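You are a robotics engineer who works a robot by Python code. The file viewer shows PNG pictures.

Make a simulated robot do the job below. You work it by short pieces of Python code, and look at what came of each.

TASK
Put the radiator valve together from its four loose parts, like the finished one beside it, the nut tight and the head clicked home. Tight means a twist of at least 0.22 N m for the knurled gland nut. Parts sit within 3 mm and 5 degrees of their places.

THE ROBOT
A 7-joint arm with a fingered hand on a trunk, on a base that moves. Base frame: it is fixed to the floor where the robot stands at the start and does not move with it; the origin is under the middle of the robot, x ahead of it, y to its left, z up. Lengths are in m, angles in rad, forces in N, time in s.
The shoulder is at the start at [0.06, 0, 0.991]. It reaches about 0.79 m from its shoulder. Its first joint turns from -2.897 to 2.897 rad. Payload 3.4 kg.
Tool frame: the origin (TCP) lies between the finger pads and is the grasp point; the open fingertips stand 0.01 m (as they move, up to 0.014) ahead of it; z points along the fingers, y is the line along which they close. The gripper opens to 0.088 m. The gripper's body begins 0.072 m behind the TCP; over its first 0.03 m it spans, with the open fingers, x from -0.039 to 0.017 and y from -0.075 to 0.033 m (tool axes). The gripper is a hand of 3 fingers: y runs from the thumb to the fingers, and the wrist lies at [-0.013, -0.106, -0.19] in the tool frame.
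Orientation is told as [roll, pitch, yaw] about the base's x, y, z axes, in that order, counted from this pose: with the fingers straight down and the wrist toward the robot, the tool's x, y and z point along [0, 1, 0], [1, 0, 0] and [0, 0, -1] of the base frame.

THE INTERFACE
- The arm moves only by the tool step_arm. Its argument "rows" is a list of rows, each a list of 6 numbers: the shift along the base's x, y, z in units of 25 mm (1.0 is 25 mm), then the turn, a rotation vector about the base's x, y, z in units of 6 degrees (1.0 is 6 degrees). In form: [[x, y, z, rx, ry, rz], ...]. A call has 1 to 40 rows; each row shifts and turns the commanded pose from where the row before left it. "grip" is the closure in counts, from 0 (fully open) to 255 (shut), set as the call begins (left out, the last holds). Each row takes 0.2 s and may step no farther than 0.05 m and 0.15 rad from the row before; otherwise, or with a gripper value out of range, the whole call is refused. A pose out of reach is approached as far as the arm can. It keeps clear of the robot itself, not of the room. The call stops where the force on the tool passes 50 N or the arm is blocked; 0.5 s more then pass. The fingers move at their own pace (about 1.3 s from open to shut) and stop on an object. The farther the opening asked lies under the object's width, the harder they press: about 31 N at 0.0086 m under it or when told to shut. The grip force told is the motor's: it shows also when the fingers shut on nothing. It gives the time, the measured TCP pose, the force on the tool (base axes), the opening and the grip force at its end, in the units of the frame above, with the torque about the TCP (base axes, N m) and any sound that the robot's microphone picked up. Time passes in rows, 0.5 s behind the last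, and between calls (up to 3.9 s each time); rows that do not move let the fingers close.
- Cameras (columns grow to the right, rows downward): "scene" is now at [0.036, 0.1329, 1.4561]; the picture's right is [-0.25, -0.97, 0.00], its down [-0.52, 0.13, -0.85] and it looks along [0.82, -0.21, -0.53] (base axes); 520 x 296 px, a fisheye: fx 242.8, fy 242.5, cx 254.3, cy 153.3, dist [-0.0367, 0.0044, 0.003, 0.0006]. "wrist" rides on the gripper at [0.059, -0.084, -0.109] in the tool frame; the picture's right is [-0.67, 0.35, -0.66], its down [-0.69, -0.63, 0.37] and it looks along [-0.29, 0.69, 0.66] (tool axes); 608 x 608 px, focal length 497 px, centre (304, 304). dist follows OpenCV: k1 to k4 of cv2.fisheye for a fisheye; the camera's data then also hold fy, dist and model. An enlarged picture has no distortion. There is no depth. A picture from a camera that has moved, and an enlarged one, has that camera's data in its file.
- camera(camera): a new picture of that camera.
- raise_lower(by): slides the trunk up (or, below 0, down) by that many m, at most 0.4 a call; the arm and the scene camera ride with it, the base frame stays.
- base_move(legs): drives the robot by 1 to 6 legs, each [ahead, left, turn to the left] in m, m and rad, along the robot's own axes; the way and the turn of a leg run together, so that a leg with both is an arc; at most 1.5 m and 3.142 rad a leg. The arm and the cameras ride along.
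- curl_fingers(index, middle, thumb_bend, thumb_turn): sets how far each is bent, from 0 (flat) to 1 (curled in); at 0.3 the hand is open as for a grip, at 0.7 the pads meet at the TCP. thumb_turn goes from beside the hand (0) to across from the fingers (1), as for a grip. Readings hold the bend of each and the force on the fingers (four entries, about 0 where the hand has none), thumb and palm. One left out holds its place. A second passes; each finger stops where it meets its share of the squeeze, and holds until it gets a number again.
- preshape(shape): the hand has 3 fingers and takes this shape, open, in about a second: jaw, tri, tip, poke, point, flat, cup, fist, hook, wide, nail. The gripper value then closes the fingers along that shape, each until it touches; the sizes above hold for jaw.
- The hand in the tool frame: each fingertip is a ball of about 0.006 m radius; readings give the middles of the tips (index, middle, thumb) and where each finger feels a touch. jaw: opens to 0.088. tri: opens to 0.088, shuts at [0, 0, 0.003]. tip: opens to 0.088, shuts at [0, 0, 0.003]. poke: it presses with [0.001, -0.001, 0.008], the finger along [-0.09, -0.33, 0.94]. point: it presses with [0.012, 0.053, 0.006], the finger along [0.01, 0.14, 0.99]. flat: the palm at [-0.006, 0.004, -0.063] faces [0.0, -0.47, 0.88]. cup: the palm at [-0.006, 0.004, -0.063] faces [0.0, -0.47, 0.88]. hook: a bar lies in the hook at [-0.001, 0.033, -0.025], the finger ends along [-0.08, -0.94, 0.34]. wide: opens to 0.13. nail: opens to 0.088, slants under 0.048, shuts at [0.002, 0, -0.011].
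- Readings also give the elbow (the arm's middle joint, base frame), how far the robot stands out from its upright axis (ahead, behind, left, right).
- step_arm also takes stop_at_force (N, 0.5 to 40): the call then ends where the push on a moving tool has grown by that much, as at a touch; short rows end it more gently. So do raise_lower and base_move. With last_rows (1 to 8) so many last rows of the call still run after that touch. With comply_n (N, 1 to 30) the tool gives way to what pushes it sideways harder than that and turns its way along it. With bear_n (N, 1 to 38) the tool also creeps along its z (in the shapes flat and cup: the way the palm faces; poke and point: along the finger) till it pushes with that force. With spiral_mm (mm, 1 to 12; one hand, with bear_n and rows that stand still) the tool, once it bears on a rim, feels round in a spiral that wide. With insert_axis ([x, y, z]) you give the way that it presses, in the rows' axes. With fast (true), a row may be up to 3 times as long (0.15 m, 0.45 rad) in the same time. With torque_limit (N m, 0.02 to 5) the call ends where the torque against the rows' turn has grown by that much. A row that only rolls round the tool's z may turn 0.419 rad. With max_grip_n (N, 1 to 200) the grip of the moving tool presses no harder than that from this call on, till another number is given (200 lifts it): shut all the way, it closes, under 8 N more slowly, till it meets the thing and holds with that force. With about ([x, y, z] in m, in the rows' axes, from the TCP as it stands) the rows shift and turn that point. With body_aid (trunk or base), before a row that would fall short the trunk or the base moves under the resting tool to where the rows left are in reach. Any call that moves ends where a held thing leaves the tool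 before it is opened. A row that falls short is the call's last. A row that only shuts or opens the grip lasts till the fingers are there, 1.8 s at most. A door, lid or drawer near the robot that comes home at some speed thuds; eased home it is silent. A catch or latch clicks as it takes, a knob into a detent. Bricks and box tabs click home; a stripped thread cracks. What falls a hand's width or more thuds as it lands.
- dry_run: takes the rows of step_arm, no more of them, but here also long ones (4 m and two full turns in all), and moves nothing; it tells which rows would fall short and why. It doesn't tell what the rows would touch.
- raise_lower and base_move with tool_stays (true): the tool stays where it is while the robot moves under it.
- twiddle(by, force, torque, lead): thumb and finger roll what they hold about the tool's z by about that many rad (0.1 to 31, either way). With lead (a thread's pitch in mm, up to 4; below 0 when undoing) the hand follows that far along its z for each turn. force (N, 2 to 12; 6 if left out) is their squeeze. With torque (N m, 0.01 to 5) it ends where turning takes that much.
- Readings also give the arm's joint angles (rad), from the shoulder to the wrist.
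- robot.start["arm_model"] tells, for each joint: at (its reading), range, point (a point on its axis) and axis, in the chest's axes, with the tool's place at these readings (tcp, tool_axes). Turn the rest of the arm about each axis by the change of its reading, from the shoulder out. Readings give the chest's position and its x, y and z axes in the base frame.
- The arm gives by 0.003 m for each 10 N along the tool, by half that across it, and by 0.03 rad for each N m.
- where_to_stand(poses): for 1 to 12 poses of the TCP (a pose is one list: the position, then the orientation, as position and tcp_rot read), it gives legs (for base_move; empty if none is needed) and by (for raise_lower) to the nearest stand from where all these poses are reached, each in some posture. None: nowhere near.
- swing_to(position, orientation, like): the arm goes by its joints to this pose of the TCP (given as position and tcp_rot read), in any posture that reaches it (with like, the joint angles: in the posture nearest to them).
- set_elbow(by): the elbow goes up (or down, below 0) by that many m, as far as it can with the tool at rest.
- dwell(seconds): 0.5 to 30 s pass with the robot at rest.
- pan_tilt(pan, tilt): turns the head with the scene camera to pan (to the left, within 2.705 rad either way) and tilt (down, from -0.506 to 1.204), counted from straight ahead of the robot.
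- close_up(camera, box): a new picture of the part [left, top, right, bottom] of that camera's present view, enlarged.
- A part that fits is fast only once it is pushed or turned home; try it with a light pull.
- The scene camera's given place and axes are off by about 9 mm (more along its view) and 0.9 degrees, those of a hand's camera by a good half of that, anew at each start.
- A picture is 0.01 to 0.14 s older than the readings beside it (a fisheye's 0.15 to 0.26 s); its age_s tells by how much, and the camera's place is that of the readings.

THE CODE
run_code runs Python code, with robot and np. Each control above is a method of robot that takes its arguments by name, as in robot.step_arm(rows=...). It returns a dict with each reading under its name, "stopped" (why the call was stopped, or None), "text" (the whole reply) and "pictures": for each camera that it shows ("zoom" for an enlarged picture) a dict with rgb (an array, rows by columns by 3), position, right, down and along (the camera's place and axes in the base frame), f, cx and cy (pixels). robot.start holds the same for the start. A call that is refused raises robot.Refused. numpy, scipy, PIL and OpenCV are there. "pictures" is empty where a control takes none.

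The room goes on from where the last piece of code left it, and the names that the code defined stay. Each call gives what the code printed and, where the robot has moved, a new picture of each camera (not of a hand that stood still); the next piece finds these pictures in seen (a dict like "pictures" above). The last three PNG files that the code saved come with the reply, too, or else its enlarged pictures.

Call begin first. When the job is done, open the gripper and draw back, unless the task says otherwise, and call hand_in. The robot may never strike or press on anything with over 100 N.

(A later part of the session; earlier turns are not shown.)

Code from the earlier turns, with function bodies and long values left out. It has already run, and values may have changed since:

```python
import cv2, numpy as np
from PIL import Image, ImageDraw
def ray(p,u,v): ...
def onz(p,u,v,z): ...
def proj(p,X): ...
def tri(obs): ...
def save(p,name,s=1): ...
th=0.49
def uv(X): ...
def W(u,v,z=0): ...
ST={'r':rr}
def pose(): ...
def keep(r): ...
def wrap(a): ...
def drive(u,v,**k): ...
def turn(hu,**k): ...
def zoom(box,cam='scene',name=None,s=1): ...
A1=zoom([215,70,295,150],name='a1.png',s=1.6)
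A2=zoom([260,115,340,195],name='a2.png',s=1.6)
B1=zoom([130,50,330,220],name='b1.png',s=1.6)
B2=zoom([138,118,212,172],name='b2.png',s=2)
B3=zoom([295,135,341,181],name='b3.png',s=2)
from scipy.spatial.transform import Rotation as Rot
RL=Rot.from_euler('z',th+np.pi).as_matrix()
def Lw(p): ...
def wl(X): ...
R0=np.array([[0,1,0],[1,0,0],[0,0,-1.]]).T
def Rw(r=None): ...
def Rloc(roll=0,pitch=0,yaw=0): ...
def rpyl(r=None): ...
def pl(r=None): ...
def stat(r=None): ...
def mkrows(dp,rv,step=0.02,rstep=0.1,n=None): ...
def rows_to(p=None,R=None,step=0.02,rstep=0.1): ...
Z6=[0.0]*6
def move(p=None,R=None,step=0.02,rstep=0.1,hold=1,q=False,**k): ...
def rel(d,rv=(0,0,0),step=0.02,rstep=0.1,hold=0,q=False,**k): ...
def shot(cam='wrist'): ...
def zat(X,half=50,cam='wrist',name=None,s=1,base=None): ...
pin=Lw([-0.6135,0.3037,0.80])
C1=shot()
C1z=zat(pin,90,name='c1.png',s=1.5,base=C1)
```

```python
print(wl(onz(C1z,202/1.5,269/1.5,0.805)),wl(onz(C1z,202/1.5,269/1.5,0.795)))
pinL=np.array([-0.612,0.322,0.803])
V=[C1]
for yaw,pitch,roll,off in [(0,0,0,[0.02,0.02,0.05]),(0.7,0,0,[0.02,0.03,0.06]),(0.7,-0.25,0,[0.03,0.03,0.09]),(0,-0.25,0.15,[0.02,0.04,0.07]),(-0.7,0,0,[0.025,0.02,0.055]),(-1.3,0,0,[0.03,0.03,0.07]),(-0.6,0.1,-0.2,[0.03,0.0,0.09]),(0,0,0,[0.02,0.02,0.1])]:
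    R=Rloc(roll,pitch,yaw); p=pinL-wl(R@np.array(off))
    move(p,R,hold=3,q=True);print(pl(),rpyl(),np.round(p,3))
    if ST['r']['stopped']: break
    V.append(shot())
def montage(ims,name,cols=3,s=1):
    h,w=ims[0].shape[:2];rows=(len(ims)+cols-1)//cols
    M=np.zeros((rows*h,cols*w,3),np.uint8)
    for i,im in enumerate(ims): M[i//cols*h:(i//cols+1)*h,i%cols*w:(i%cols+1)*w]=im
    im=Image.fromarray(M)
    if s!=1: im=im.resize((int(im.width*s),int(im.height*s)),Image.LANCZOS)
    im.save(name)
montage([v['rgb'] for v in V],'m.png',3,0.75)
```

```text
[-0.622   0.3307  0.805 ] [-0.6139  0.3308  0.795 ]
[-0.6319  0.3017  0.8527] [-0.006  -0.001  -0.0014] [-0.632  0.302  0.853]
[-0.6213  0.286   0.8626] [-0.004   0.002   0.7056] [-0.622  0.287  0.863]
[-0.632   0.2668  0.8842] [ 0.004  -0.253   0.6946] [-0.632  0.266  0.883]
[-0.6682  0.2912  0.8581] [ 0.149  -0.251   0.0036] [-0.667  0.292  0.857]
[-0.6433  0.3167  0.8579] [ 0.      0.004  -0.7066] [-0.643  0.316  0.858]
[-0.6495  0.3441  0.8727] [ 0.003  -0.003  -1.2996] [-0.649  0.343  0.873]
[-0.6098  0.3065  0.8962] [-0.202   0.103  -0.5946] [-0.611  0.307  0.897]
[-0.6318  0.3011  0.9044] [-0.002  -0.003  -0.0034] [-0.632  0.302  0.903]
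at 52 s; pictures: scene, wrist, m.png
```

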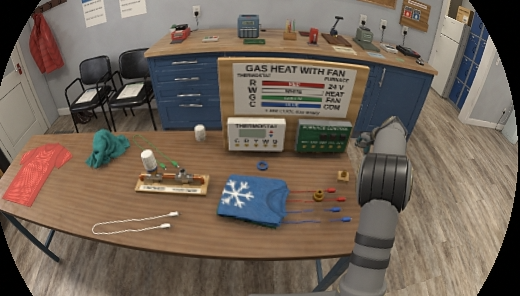

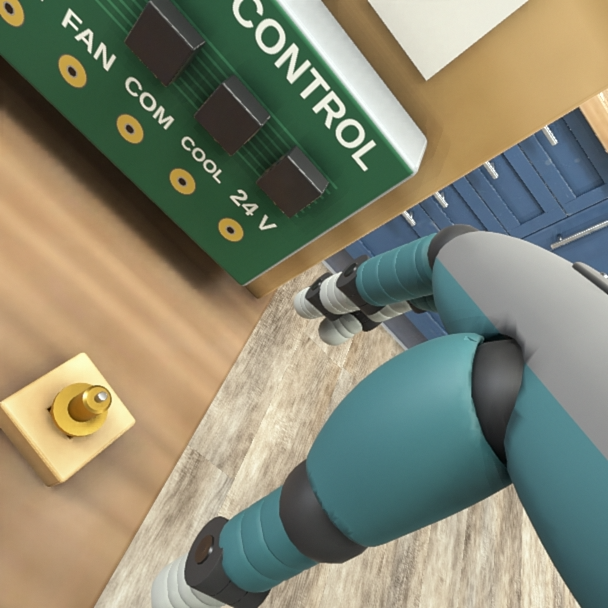

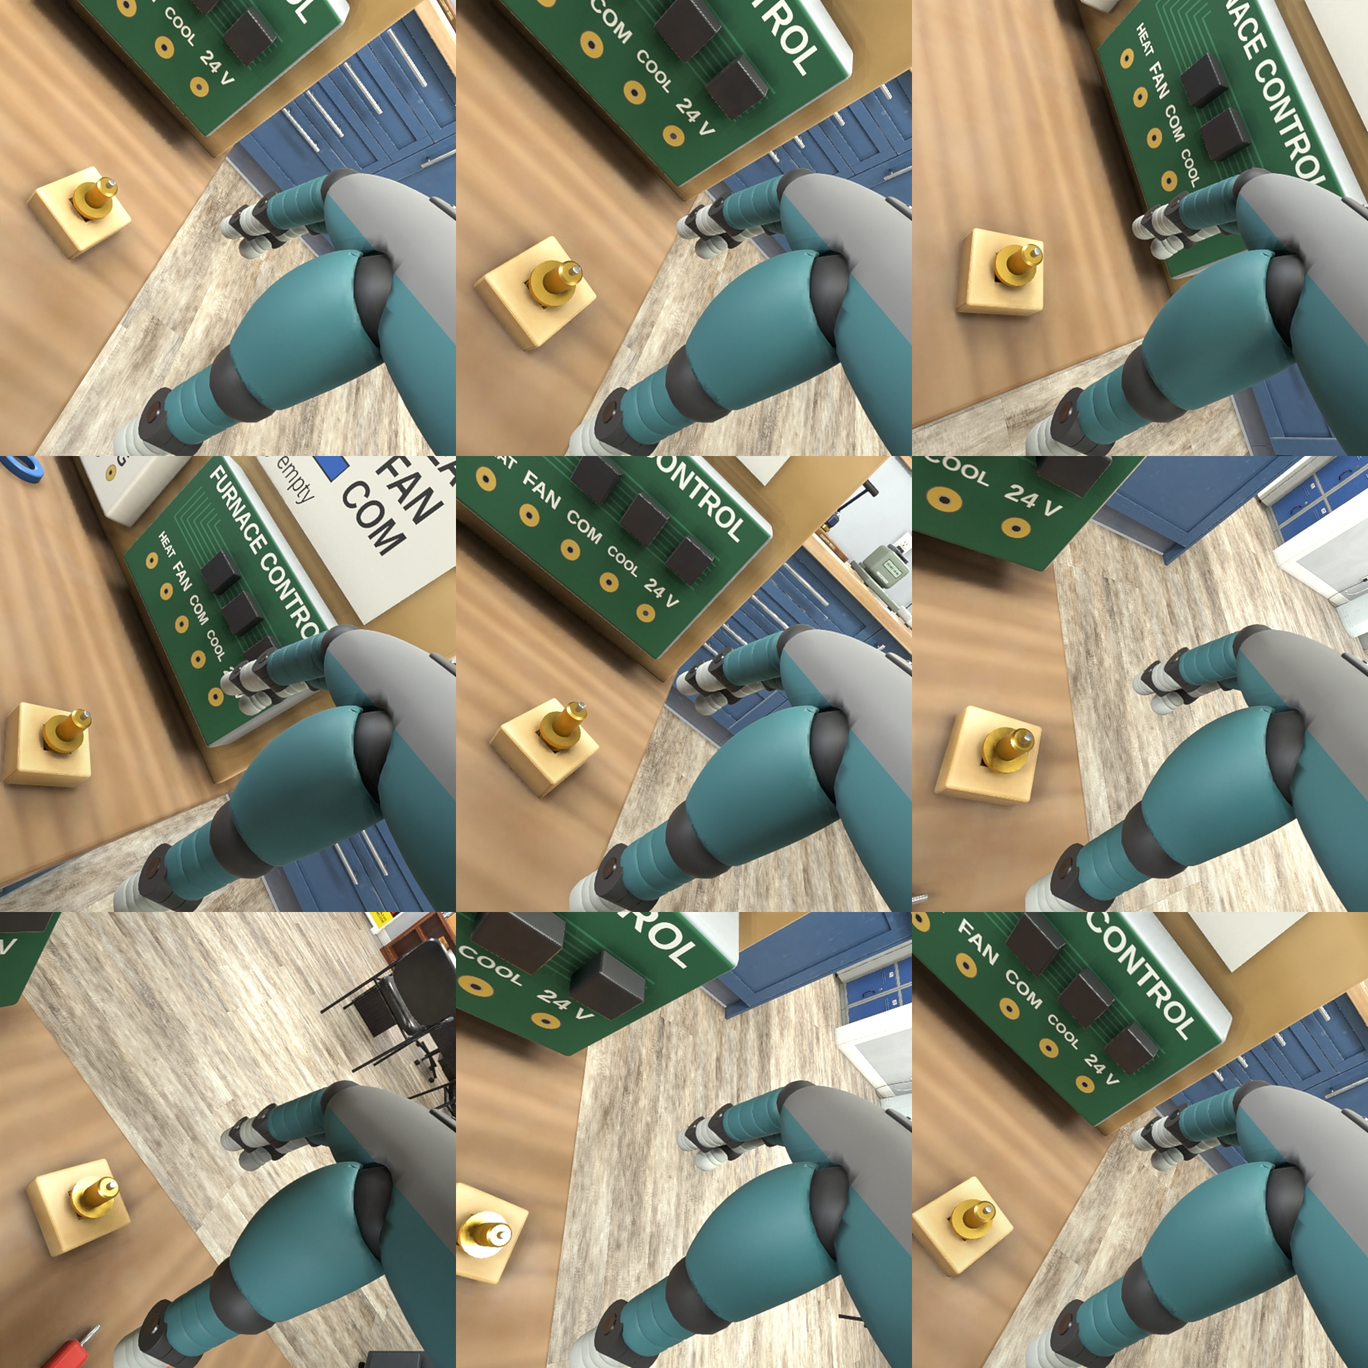

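```python
pin0=[(149,244),(161,360),(166,334),(112,347),(167,332),(153,374),(148,362),(63,431),(103,396)]
crops=[]
for v,(u,w) in zip(V,pin0):
    M=np.array([[10,0,-10*(u-15)+4.5],[0,10,-10*(w-15)+4.5]],float)
    c=cv2.warpAffine(v['rgb'],M,(310,310),flags=cv2.INTER_CUBIC)
    cv2.drawMarker(c,(154,154),(255,0,0),cv2.MARKER_CROSS,10,1)
    crops.append(c)
montage(crops,'m.png',3)
socks=[]
for v in V:
    hsv=cv2.cvtColor(v['rgb'],cv2.COLOR_RGB2HSV)
    m=((hsv[...,0]>14)&(hsv[...,0]<32)&(hsv[...,1]>90)&(hsv[...,2]>120)).astype(np.uint8)
    cs,h=cv2.findContours(m,cv2.RETR_CCOMP,cv2.CHAIN_APPROX_NONE)
    out=[]
    for c,hh in zip(cs,h[0]):
        if hh[3]<0 and hh[2]>=0 and 150<cv2.contourArea(c)<2000:
            (x,y),(a,b),an=cv2.fitEllipse(c)
            if abs(np.pi*a*b/4/cv2.contourArea(c)-1)<0.04: out.append((round(x,2),round(y,2)))
    socks.append(out);print(out)
```

```text
[(265.38, 115.29), (218.84, 62.69)]
[(289.79, 180.63), (237.9, 122.86), (180.64, 59.08)]
[(342.66, 240.97), (322.82, 183.73), (304.09, 129.01), (286.43, 77.37)]
[(287.41, 320.87), (263.95, 270.71), (242.04, 224.0), (221.4, 180.06), (202.31, 138.84), (147.44, 22.08)]
[(252.71, 209.07), (203.83, 167.98), (152.09, 124.56), (97.42, 78.48), (39.67, 30.03)]
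[(138.29, 95.23), (42.75, 57.37)]
[]
[(119.26, 144.59), (25.96, 98.48)]
[(230.35, 229.34), (182.11, 180.98), (129.57, 128.3), (72.03, 70.6), (11.58, 11.72)]
at 52 s; pictures: m.png
```

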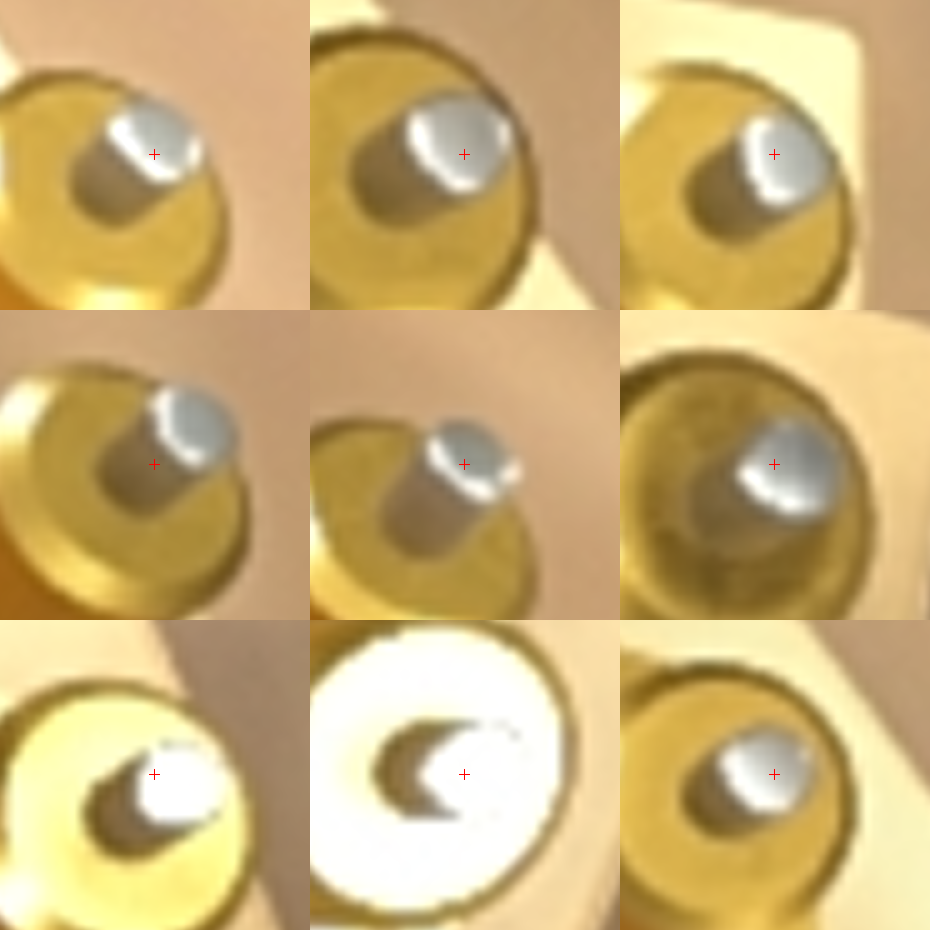

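```python
from scipy.optimize import least_squares
pm=[(157,139),(461,141),(790,158),(195,425),(473,458),(792,467),(181,783),(473,772),(768,768)]
obs=[]
for i,((u,w),(a,b)) in enumerate(zip(pin0,pm)):
    obs.append((i,0,u+(a-310*(i%3)-154.5)/10+.5,w+(b-310*(i//3)-154.5)/10+.5))
first=[1,1,2,1,1,1,1,1,1]
for i,sk in enumerate(socks):
    for j,(x,y) in enumerate(sk[:5]): obs.append((i,first[i]+j,x+.5,y+.5))
for v in V:
    Rc=np.array([v['right'],v['down'],v['along']]).T
    print(v['R'].T@(v['position']-v['tcp']),(v['R'].T@Rc)[:,2])
def corr(p,cal,dn=None):
    q=dict(p);Rc=np.array([p['right'],p['down'],p['along']]).T
    U,_,Vt=np.linalg.svd(Rc);Rc=U@Vt
    pos=p['position']+Rc@cal[:3];Rc=Rc@Rot.from_rotvec(cal[3:6]).as_matrix()
    if dn is not None:
        D=Rot.from_rotvec(dn[3:]).as_matrix();pos=p['tcp']+D@(pos-p['tcp'])+dn[:3];Rc=D@Rc
    q['position']=pos;q['right'],q['down'],q['along']=Rc.T;return q
X0=np.array([tri([(V[i],u,w) for i,j,u,w in obs if j==k])[0] for k in range(6)])
def res(x):
    cal=x[:6];Xs=x[6:24].reshape(6,3);dn=x[24:].reshape(-1,6)
    Q=[corr(v,cal,d) for v,d in zip(V,dn)]
    r=[(proj(Q[i],Xs[j])-[u,w])/0.4 for i,j,u,w in obs]
    return np.r_[np.ravel(r),cal[:3]/0.004,cal[3:]/0.008,(dn[:,:3]/0.0004).ravel(),(dn[:,3:]/0.002).ravel()]
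so=least_squares(res,np.r_[np.zeros(6),X0.ravel(),np.zeros(6*len(V))],x_scale=0.001)
cov=np.linalg.inv(so.jac.T@so.jac);sd=np.sqrt(np.diag(cov))
CAL=so.x[:6];print('cal',CAL,sd[:6],'cost',so.cost)
for k in range(6): print(wl(so.x[6+3*k:9+3*k]),sd[6+3*k:9+3*k])
print(so.x[24:].reshape(-1,6))
```

```text
[ 0.0589 -0.082  -0.1094] [-0.2858  0.6933  0.6616]
[ 0.0599 -0.0833 -0.1105] [-0.2847  0.6941  0.6612]
[ 0.0603 -0.0837 -0.1101] [-0.2837  0.6948  0.6609]
[ 0.0594 -0.0843 -0.1085] [-0.2856  0.6944  0.6605]
[ 0.0611 -0.0842 -0.1089] [-0.2889  0.6915  0.6621]
[ 0.06   -0.0849 -0.1109] [-0.282   0.6951  0.6613]
[ 0.0589 -0.0839 -0.1087] [-0.2849  0.6955  0.6596]
[ 0.059  -0.0852 -0.1097] [-0.284   0.6938  0.6618]
[ 0.0602 -0.0844 -0.109 ] [-0.2832  0.6953  0.6606]
cal [ 0.0032 -0.0042  0.0044  0.0037  0.0088 -0.0116] [0.0011 0.001  0.0015 0.0049 0.003  0.0041] cost 31.139658725086207
[-0.6179  0.3299  0.8105] [0.0003 0.0003 0.0012]
[-0.5049  0.3363  0.8222] [0.0008 0.0007 0.0013]
[-0.5059  0.372   0.822 ] [0.0008 0.0008 0.0013]
[-0.5069  0.4078  0.8219] [0.0009 0.001  0.0014]
[-0.508   0.4438  0.8218] [0.001  0.0012 0.0015]
[-0.5118  0.4771  0.8234] [0.0011 0.0015 0.0016]
[[ 0.0006 -0.0005 -0.0001 -0.0009 -0.0005  0.0017]
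 [ 0.0006  0.0009 -0.0003  0.001  -0.0003  0.0005]
 [-0.     -0.0004  0.0004 -0.0012  0.0009 -0.0015]
 [-0.0002 -0.0004  0.0004 -0.      0.0003 -0.0003]
 [-0.0003  0.0004 -0.0003  0.0003 -0.0007 -0.001 ]
 [-0.0002  0.0001 -0.0003  0.0004 -0.0004 -0.0016]
 [-0.0002 -0.0001 -0.     -0.0002  0.0003  0.0001]
 [-0.0004 -0.0002  0.0002 -0.0002  0.0006  0.0015]
 [ 0.0001  0.0004  0.0001  0.0003 -0.0006  0.0011]]
at 52 s; pictures: none, as the robot has not moved
```

```python
obs=[o for o in obs if not (o[0]==8 and o[1]==5)]
def fit(sp,sr,spx=0.3):
    def res(x):
        cal=x[:6];Xs=x[6:24].reshape(6,3);dn=x[24:].reshape(-1,6)
        Q=[corr(v,cal,d) for v,d in zip(V,dn)]
        r=[(proj(Q[i],Xs[j])-[u,w])/spx for i,j,u,w in obs]
        return np.r_[np.ravel(r),cal[:3]/0.004,cal[3:]/0.008,(dn[:,:3]/sp).ravel(),(dn[:,3:]/sr).ravel()]
    so=least_squares(res,np.r_[np.zeros(6),X0.ravel(),np.zeros(6*len(V))],x_scale=0.001)
    cov=np.linalg.inv(so.jac.T@so.jac);sd=np.sqrt(np.diag(cov))
    ev=so.cost+0.5*np.linalg.slogdet(so.jac.T@so.jac)[1]+len(V)*3*np.log(sp*sr)+2*len(obs)*np.log(spx)
    print(sp,sr,'cal',so.x[:6],sd[:6],'cost',round(so.cost,1),'ev',round(ev,1),wl(so.x[6:9]))
    return so
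for sp,sr in [(1e-5,1e-5),(1e-4,1e-4),(3e-4,1e-4),(5e-4,1e-4),(3e-4,1e-3),(5e-4,1e-3),(5e-4,2e-3),(1e-4,2e-3),(8e-4,3e-3)]: so=fit(sp,sr)
```

```text
1e-05 1e-05 cal [ 0.0049 -0.0024  0.0023  0.0211  0.0103 -0.0207] [0.0003 0.0003 0.0003 0.0016 0.0009 0.0011] cost 340.5 ev 466.6 [-0.6179  0.3297  0.8133]
0.0001 0.0001 cal [ 0.0048 -0.003   0.0027  0.0162  0.0085 -0.0193] [0.0004 0.0005 0.0005 0.0024 0.0012 0.0017] cost 141.4 ev 273.3 [-0.6179  0.3297  0.8127]
0.0003 0.0001 cal [ 0.0039 -0.0039  0.0034  0.0074  0.0093 -0.0129] [0.0009 0.0007 0.0011 0.0037 0.002  0.003 ] cost 40.8 ev 184.3 [-0.6179  0.3298  0.8114]
0.0005 0.0001 cal [ 0.0033 -0.0043  0.0037  0.0037  0.0102 -0.0088] [0.0012 0.0009 0.0016 0.0042 0.0024 0.0038] cost 23.9 ev 175.0 [-0.6178  0.33    0.8108]
0.0003 0.001 cal [ 0.0037 -0.004   0.0037  0.0064  0.0095 -0.0122] [0.0009 0.0008 0.0011 0.0039 0.0023 0.0032] cost 35.0 ev 181.7 [-0.6178  0.3298  0.8112]
0.0005 0.001 cal [ 0.0033 -0.0044  0.0039  0.0031  0.01   -0.0096] [0.0012 0.0009 0.0016 0.0044 0.0026 0.0039] cost 20.1 ev 173.9 [-0.6178  0.33    0.8108]
0.0005 0.002 cal [ 0.0033 -0.0044  0.004   0.0029  0.0096 -0.0097] [0.0012 0.001  0.0017 0.0047 0.003  0.0041] cost 16.9 ev 175.0 [-0.6178  0.33    0.8108]
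0.0001 0.002 cal [ 0.004  -0.0027  0.0037  0.0127  0.0087 -0.01  ] [0.0006 0.0006 0.0008 0.0035 0.0022 0.0025] cost 74.1 ev 218.8 [-0.6178  0.3299  0.8114]
0.0008 0.003 cal [ 0.0032 -0.0046  0.004   0.0014  0.0092 -0.0082] [0.0017 0.0012 0.0022 0.0053 0.0037 0.0049] cost 9.5 ev 178.1 [-0.6178  0.3301  0.8104]
at 52 s; pictures: none, as the robot has not moved
```

```python
so=fit(5e-4,1e-3);CAL=so.x[:6];DN=so.x[24:].reshape(-1,6)
def cw(p): return corr(p,CAL)
def overlay(p,circles=(),balls=(),s=2,box=None,col=(255,0,0)):
    im=cv2.resize(p['rgb'],None,fx=s,fy=s,interpolation=cv2.INTER_CUBIC)
    t=np.linspace(0,2*np.pi,49)
    for c in circles:
        cen,r=Lw(c[0]),c[1]; ax=Lw(c[2]) if len(c)>2 else np.array([0,0,1.])
        e1=np.cross(ax,[1,0,0]);e1/=np.linalg.norm(e1);e2=np.cross(ax,e1)
        pts=np.array([proj(p,cen+r*(np.cos(a)*e1+np.sin(a)*e2)) for a in t])*s-0.5
        cv2.polylines(im,[np.round(pts*16).astype(np.int32)],True,col,1,cv2.LINE_AA,4)
    for cen,r in balls:
        d=cen-p['position'];d/=np.linalg.norm(d);e1=np.cross(d,[1,0,0]);e1/=np.linalg.norm(e1);e2=np.cross(d,e1)
        pts=np.array([proj(p,cen+r*(np.cos(a)*e1+np.sin(a)*e2)) for a in t])*s-0.5
        cv2.polylines(im,[np.round(pts*16).astype(np.int32)],True,(255,0,255),1,cv2.LINE_AA,4)
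    if box is not None: im=im[int(box[1]*s):int(box[3]*s),int(box[0]*s):int(box[2]*s)]
    return im
def onaxis(p,u,v,xy):
    o,d=ray(p,u,v);o=wl(o);d=wl(d);t=((np.array(xy)-o[:2])@d[:2])/(d[:2]@d[:2]);X=o+t*d
    return X[2],np.linalg.norm(X[:2]-xy)
q=corr(V[4],CAL,DN[4])
xy=[-0.6178,0.330]
ims=[]
for i in (1,4,3):
    q=corr(V[i],CAL,DN[i]);u,v=proj(q,Lw(xy+[0.785]));u=max(int(u),90);v=int(v)
    ims.append(overlay(q,[(xy+[0.8108],0.0015),(xy+[0.806],0.0055),(xy+[0.786],0.011)],s=4,box=(u-90,v-90,u+90,v+90)))
q=cw(V[-1]);tips=[np.array(ST['r']['position'])+Rw()@np.array(t) for t in ST['r']['fingertips']]
ims.append(overlay(q,balls=[(t,0.006) for t in tips],s=4,box=(230,220,410,400)))
montage(ims,'m.png',2)
```

```text
0.0005 0.001 cal [ 0.0033 -0.0044  0.0039  0.0031  0.01   -0.0096] [0.0012 0.0009 0.0016 0.0044 0.0026 0.0039] cost 20.1 ev 173.9 [-0.6178  0.33    0.8108]
at 52 s; pictures: m.png
```

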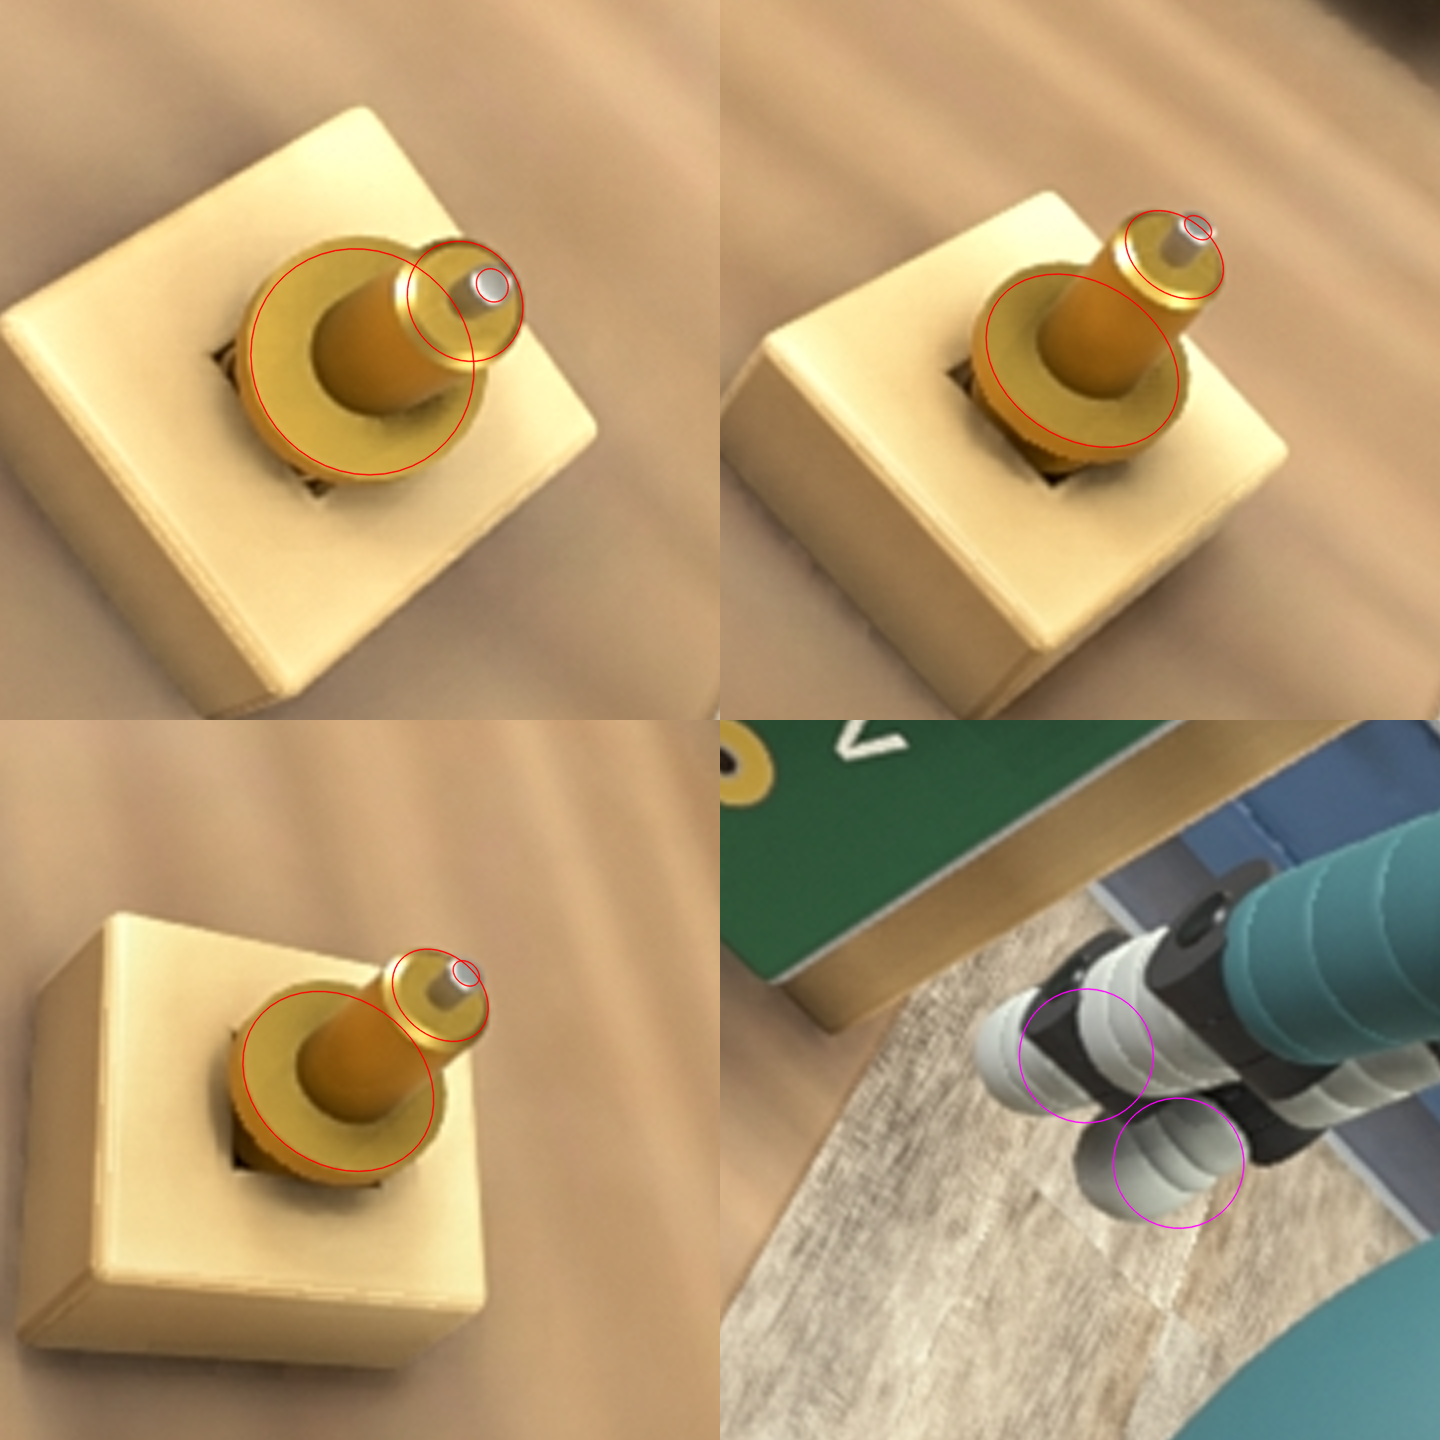

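```python
q=corr(V[3],CAL,DN[3]);u,v=proj(q,Lw(xy+[0.785]));u=max(int(u),90);v=int(v)
def px(a,b): return (u-90+a/4,v-90+(b-720)/4)
q4=corr(V[4],CAL,DN[4]);u4,v4=proj(q4,Lw(xy+[0.785]));u4=max(int(u4),90);v4=int(v4)
def px4(a,b): return (u4-90+(a-720)/4,v4-90+b/4)
X,e=tri([(q,*px(98,1276)),(q4,*px4(1045,647))]);print('block top corner',wl(X),e)
print('bottom',onaxis(q,*px(17,1344),wl(X)[:2]))
def view(tgt,yaw,off=[0.025,0.025,0.06],pitch=0,roll=0,half=70):
    R=Rloc(roll,pitch,yaw); p=np.array(tgt)-wl(R@np.array(off))
    move(p,R,hold=3,q=True);print(pl(),rpyl(),np.round(p,3))
    b=shot(); bc=cw(b); u,v=proj(bc,Lw(tgt)); u=min(max(u,half),608-half);v=min(max(v,half),608-half)
    z=zoom([u-half,v-half,u+half,v+half],'wrist'); z['tcp']=b['tcp'];z['R']=b['R']
    return cw(z)
nutL=[-0.697,0.445,0.785]
move([-0.72,0.42,0.89],Rloc())
N=[view(nutL,y,off=[0.025,0.025,0.07]) for y in (0.6,-0.9)]
montage([n['rgb'] for n in N],'m.png',2)
```

```text
block top corner [-0.643   0.3148  0.7765] [0.0001172877637691064, 0.00011728776376915238]
bottom (np.float64(0.7585996702588446), np.float64(0.0001332253639180262))
t 54.5 p [-0.7201  0.4216  0.8904] rpy [-0.002  -0.003  -0.0054] F [-0.4 -0.3 -0.2] T [-0.008  0.027  0.03 ] w 0.0877 gf 0.0 ff [0.0, 0.0, 0.0, 0.1, 0.0, 0.0]
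    ["joints allow a turn about the tool's z of: [2.618, -2.269]"]
[-0.704   0.4101  0.8528] [0.002  0.005  0.6066] [-0.704  0.41   0.855]
[-0.7331  0.4471  0.8554] [ 0.008   0.     -0.9026] [-0.732  0.449  0.855]
at 61 s; pictures: scene, wrist, m.png
```

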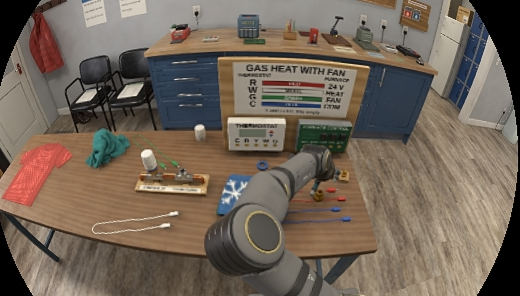

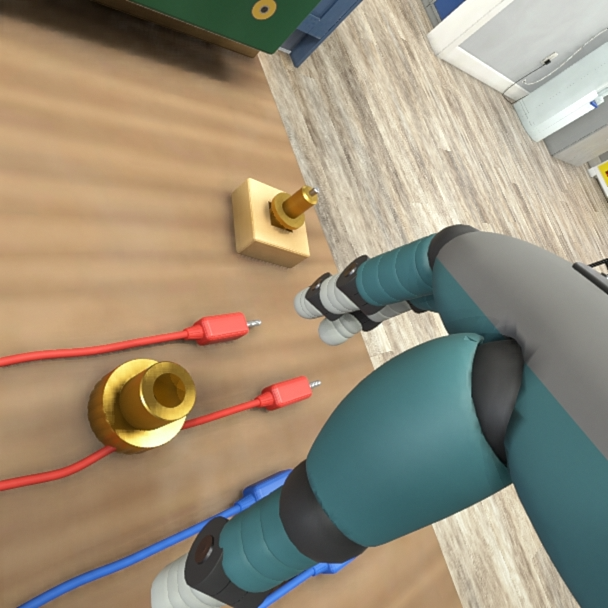

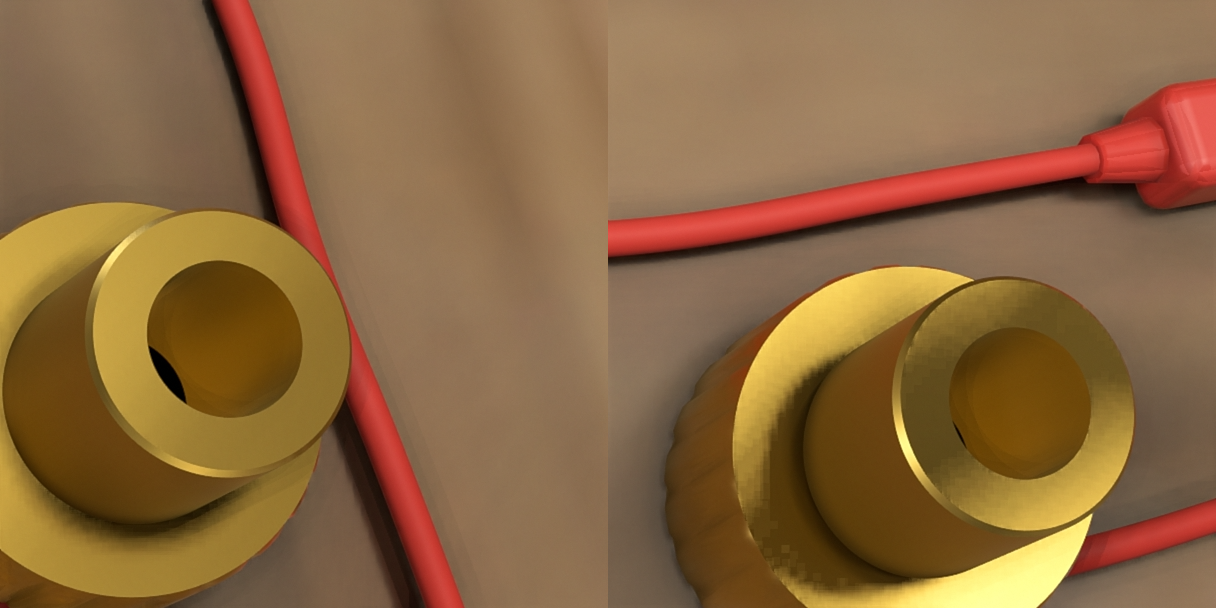

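```python
X,e=tri([(N[0],224.7,339),(N[1],1020.5-608,403)]);print(wl(X),e)
nx=list(wl(X)[:2]);zt=wl(X)[2]
def fitcirc(p,pts,xy=None,z=None,r=None,x0=None):
    # horizontal circle; give either xy or z
    def f(x):
        zz=z if z is not None else x[0]
        c=np.array(xy) if xy is not None else x[1:3]
        rr=r if r is not None else x[3]
        return [np.linalg.norm(wl(onz(p,u,v,zz))[:2]-c)-rr for u,v in pts]
    z0=z if z is not None else (x0 or 0.8)
    c0=np.mean([wl(onz(p,u,v,z0))[:2] for u,v in pts],0)
    s=least_squares(f,[z0,c0[0],c0[1],0.01],x_scale=0.001)
    return s.x,np.abs(s.fun).max()
print('bore',fitcirc(N[0],[(147,332),(218,260),(302,346),(230,417)],z=zt))
print('neck',fitcirc(N[0],[(85,335),(210,209),(352,350),(225,477)],xy=nx))
print('neckbase',fitcirc(N[1],[(804-608,445),(920-608,577),(850-608,550),(825-608,380)],xy=nx))
print('shoulder',fitcirc(N[1],[(733-608,440),(905-608,266),(1093-608,520),(790-608,590)],xy=nx))
print('bottom',fitcirc(N[1],[(666-608,475),(702-608,603),(690-608,400)],xy=nx,r=0.018,x0=0.76))
print(ST['r']['joint angles'],wl(ST['r']['elbow']))
w=robot.where_to_stand(poses=[list(Lw(p))+list(Rot.from_matrix(Rloc(0,0,y)@R0.T).as_euler('xyz')) for p,y in [([-0.618,0.33,0.80],0),([-0.64,0.92,0.85],0.)]])
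print(w['text'])
```

```text
[-0.7096  0.442   0.7934] [0.00036287425590511086, 0.00036287425590521825]
bore (array([ 0.7934, -0.7098,  0.4422,  0.0069]), np.float64(7.213980345660391e-06))
neck (array([ 0.7926, -0.7161,  0.4409,  0.0119]), np.float64(0.00017696854696602413))
neckbase (array([ 0.7752, -0.714 ,  0.4622,  0.0117]), np.float64(0.00027752679633786387))
shoulder (array([ 0.7757, -0.7118,  0.4585,  0.0183]), np.float64(0.000171034205356628))
bottom (array([ 0.759 , -0.706 ,  0.4582,  0.01  ]), np.float64(0.00022911129030878802))
[-1.18, 0.96, -1.408, 1.963, 0.749, 0.613, 0.469] [-1.0692  0.6689  1.1356]
legs: [[0.15, 0.075, 0.0]]
by: 0.1
at 61 s; pictures: scene, wrist
```

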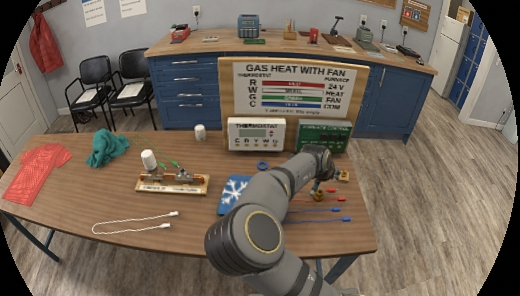

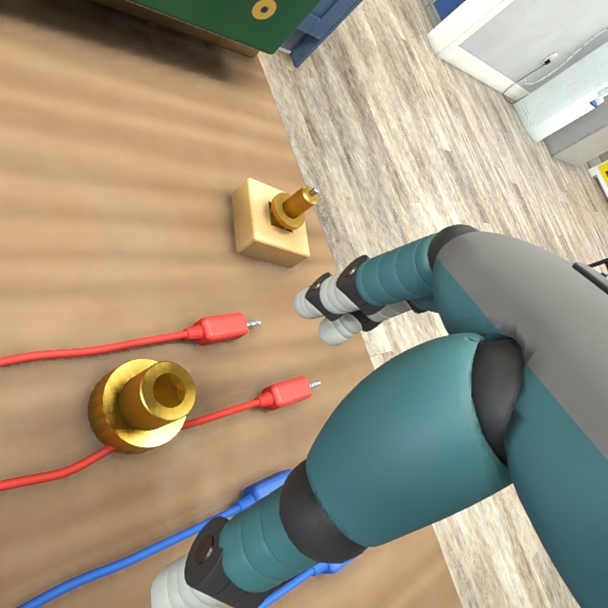

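```python
move([-0.72,0.35,0.97],Rloc(0,0,0.2))
print(ST['r']['joint angles'],wl(ST['r']['elbow']))
drive(1.22,-0.93)
stat();print(ST['r']['joint angles'],wl(ST['r']['elbow']),ST['r']['stands out'])
```

```text
t 64.3 p [-0.7187  0.3499  0.968 ] rpy [-0.01   -0.002   0.2046] F [-0.6  0.4 -0.1] T [0.046 0.044 0.01 ] w 0.0877 gf 0.0 ff [0.0, 0.1, 0.0, 0.0, 0.0, 0.0]
    ["joints allow a turn about the tool's z of: [2.618, -1.396]"]
[-0.293, 0.323, -0.871, 1.705, 0.88, 0.857, -1.152] [-1.0748  0.4884  1.2311]
at [ 1.2218 -0.9373  0.    ] -3.1260000000000003
t 66.9 p [-0.7     0.8047  0.9702] rpy [-0.01   -0.003   0.2026] F [-0.8  0.1  0.7] T [-0.018 -0.013  0.02 ] w 0.0877 gf 0.0 ff [0.1, 0.0, 0.1, 0.0, 0.0, 0.1]
[-0.295, 0.323, -0.871, 1.705, 0.878, 0.857, -1.15] [-1.0576  0.9438  1.2307] [0.584, 0.269, 0.262, 0.277]
at 67 s; pictures: scene, wrist
```

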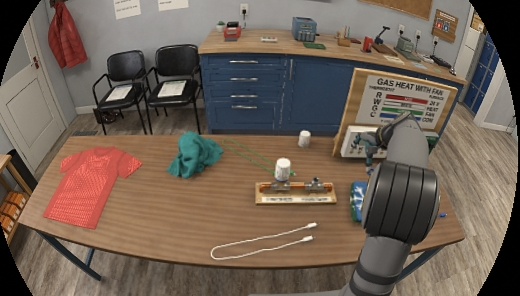

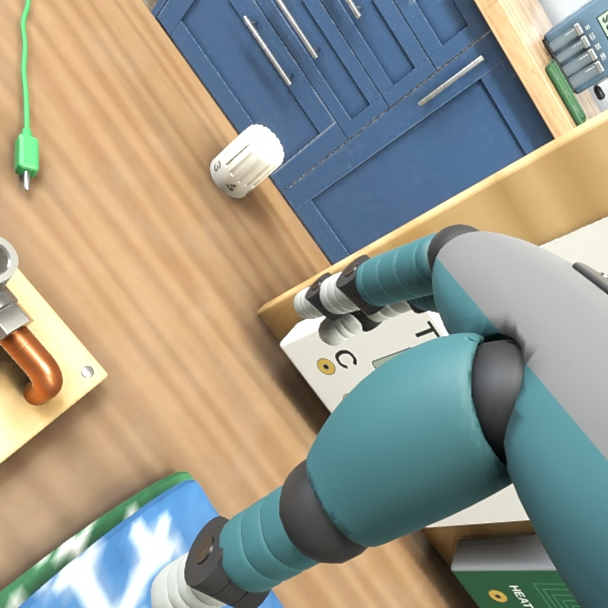

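```python
bodyL=[-0.652,0.918,0.83]
move([-0.68,0.89,0.93],Rloc(0,0,0.2))
BV=[view(bodyL,y,off=[0.02,0.025,0.06],half=80) for y in (0.9,0.1,-0.7)]
montage([n['rgb'] for n in BV],'m.png',3)
print(ST['r']['joint angles'])
```

```text
t 68.8 p [-0.6786  0.8892  0.9299] rpy [-0.002  -0.003   0.2026] F [-0.6 -0.3  0.4] T [0.041 0.012 0.01 ] w 0.0877 gf 0.1 ff [0.0, 0.0, 0.0, 0.0, 0.0, 0.1]
    ["joints allow a turn about the tool's z of: [2.443, -1.745]"]
[-0.6525  0.8869  0.891 ] [0.007  0.003  0.8926] [-0.652  0.886  0.89 ]
[-0.6757  0.8949  0.8888] [-0.005   0.001   0.1036] [-0.675  0.896  0.89 ]
[-0.6845  0.9198  0.89  ] [ 0.      0.     -0.7016] [-0.684  0.919  0.89 ]
[-1.141, 0.874, -1.408, 1.854, 0.747, 0.635, 0.274]
at 76 s; pictures: scene, wrist, m.png
```

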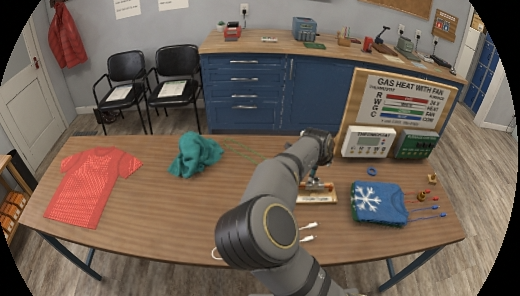

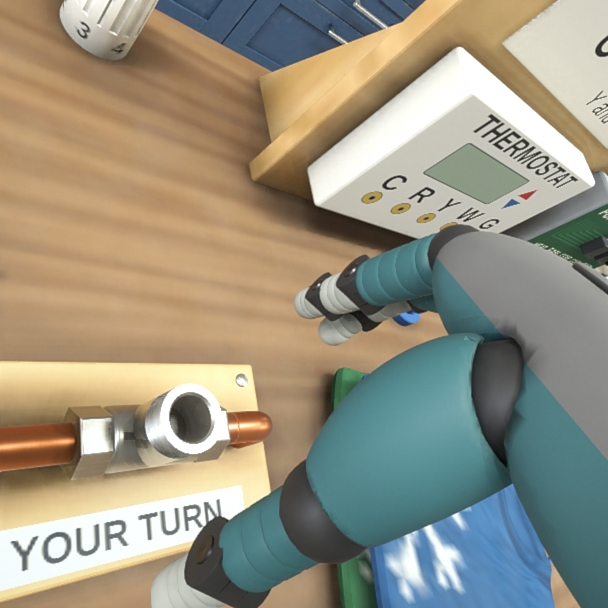

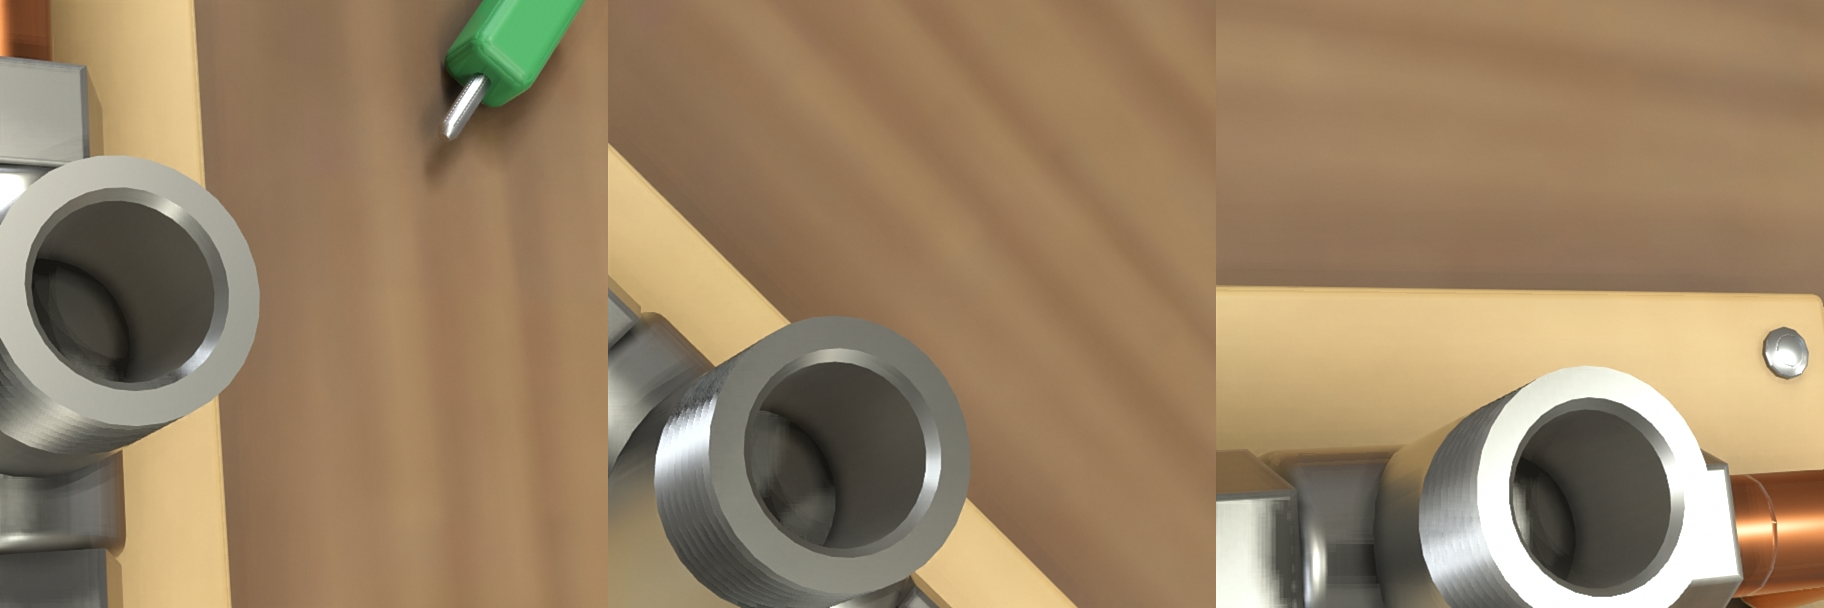

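```python
X,e=tri([(BV[0],127,289),(BV[1],234.5,453),(BV[2],380.5,497)]);print(wl(X),e)
BODY=wl(X);bx=list(BODY[:2])
print('chamfer',fitcirc(BV[1],[(744-608,445),(835-608,349),(941-608,460),(850-608,557)],z=BODY[2]))
print('outer',fitcirc(BV[1],[(709-608,445),(835-608,316),(971-608,462),(850-608,594)],z=BODY[2]))
print('bore',fitcirc(BV[1],[(835-608,362),(926-608,462),(845-608,549),(900-608,392)],xy=bx,x0=0.83))
print('borebottom',fitcirc(BV[1],[(765-608,410),(810-608,440),(835-608,495),(825-608,545)],xy=bx,x0=0.81))
print('threadbottom',fitcirc(BV[1],[(655-608,480),(680-608,560),(735-608,606),(670-608,420)],xy=bx,x0=0.82))
move([-0.72,0.80,0.95],Rloc(0,0,0.5))
F0=shot('scene')
F1=zat(Lw([-0.648,0.985,0.84]),38,'scene','f1.png',2,base=F0)
```

```text
[-0.6738  0.9154  0.8384] [0.0007601697152224363, 0.0010910016546837507, 0.0005726866797535345]
chamfer (array([ 0.8384, -0.6727,  0.9143,  0.0097]), np.float64(2.1241770406717556e-05))
outer (array([ 0.8384, -0.6727,  0.9143,  0.0129]), np.float64(5.535739842205817e-06))
bore (array([ 0.839 , -0.655 ,  0.9112,  0.0088]), np.float64(0.0006587650843622658))
borebottom (array([ 0.8184, -0.6625,  0.9103,  0.0099]), np.float64(0.0005751242301973714))
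threadbottom (array([ 0.8276, -0.6686,  0.918 ,  0.012 ]), np.float64(0.0006332469338364739))
t 78.9 p [-0.7206  0.7997  0.9512] rpy [ 0.     -0.002   0.5076] F [ 1.1 -0.5  0. ] T [-0.018 -0.013 -0.03 ] w 0.0877 gf 0.0 ff [0.0, 0.0, 0.0, 0.0, 0.0, 0.0]
    ["joints allow a turn about the tool's z of: [3.142, -1.396]"]
at 79 s; pictures: scene, wrist, f1.png
```

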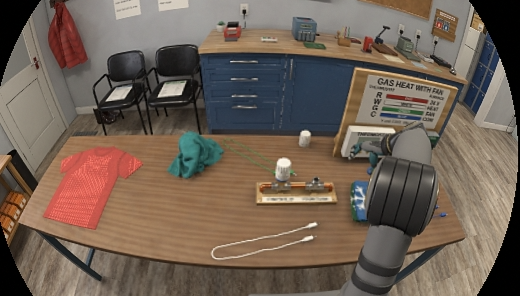

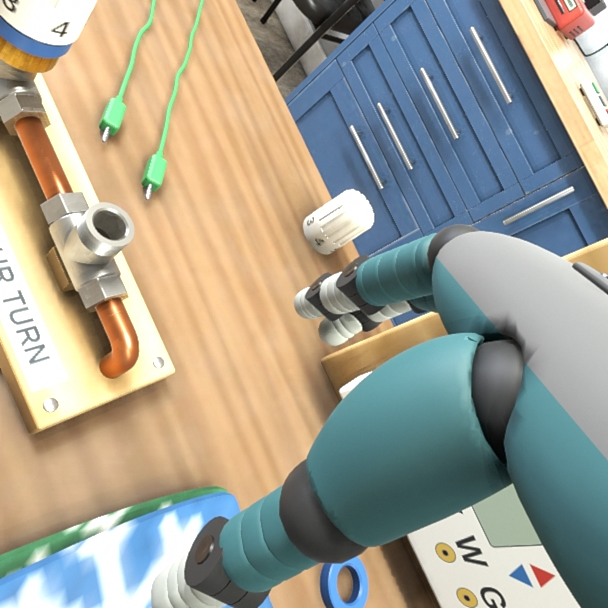

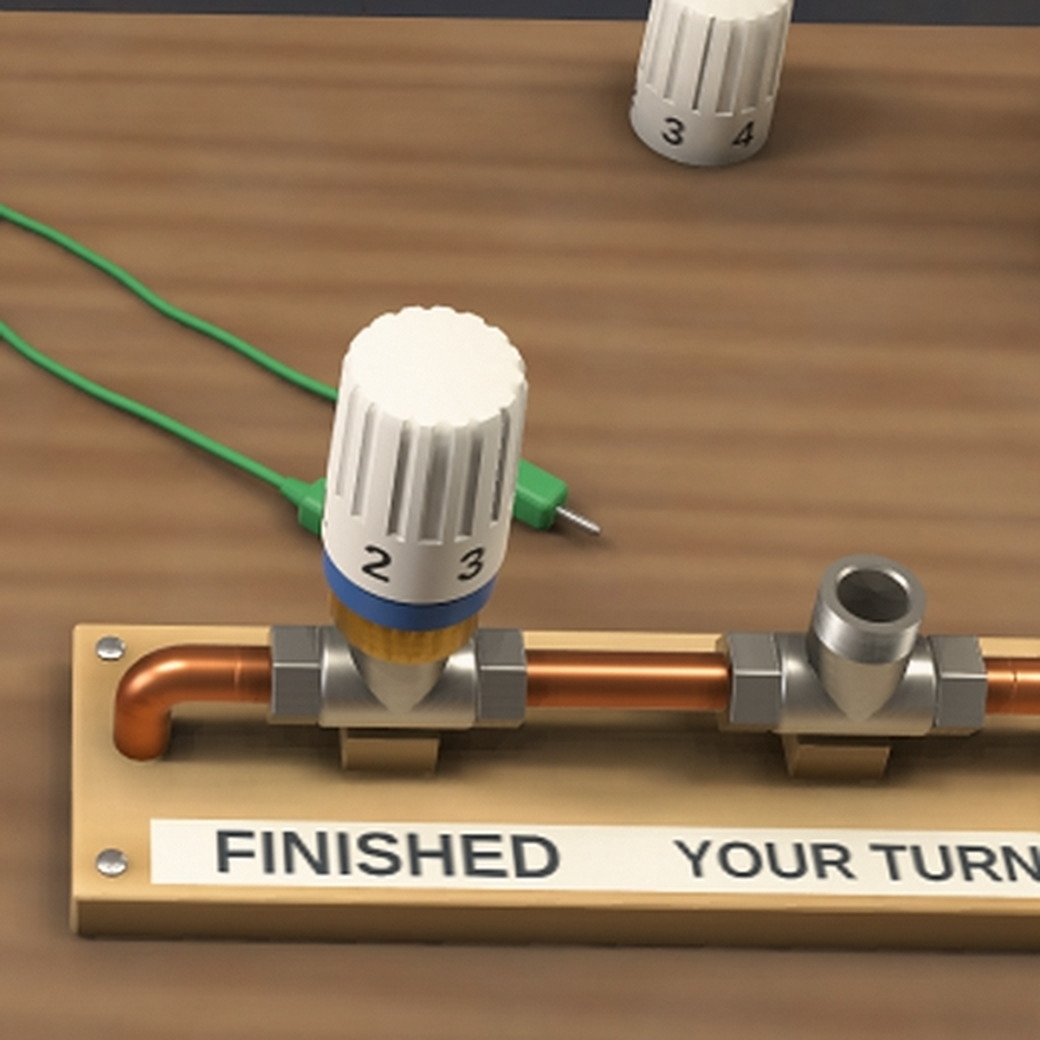

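```python
move([-0.70,0.80,0.95],Rloc(0,0,0.0),q=True)
drive(1.21,-0.47)
move([-0.64,0.31,0.87],Rloc(),grip=160,hold=5)
print(ST['r']['fingertips'])
w=shot();z=cw(zat(Lw([-0.6178,0.33,0.80]),80,base=cw(w)))
Image.fromarray(overlay(z,[(xy+[0.8108],0.0015),(xy+[0.8055],0.006),(xy+[0.787],0.012)],s=1.5)).save('o.png')
```

```text
at [ 1.2107 -0.4736  0.    ] -3.128
t 85.4 p [-0.639   0.3117  0.8687] rpy [-0.003  -0.      0.0016] F [-0.3  0.3  0. ] T [ 0.006  0.054 -0.02 ] w 0.0334 gf 0.0 ff [0.0, 0.0, 0.1, 0.0, 0.0, 0.0]
    ['mean force: [-0.29, 0.24, -0.05]', "joints allow a turn about the tool's z of: [2.094, -1.396]"]
[[0.0048, 0.0217, 0.0032], [-0.0088, 0.0218, 0.0036], [0.0002, -0.0229, 0.0022]]
at 85 s; pictures: scene, wrist, o.png
```

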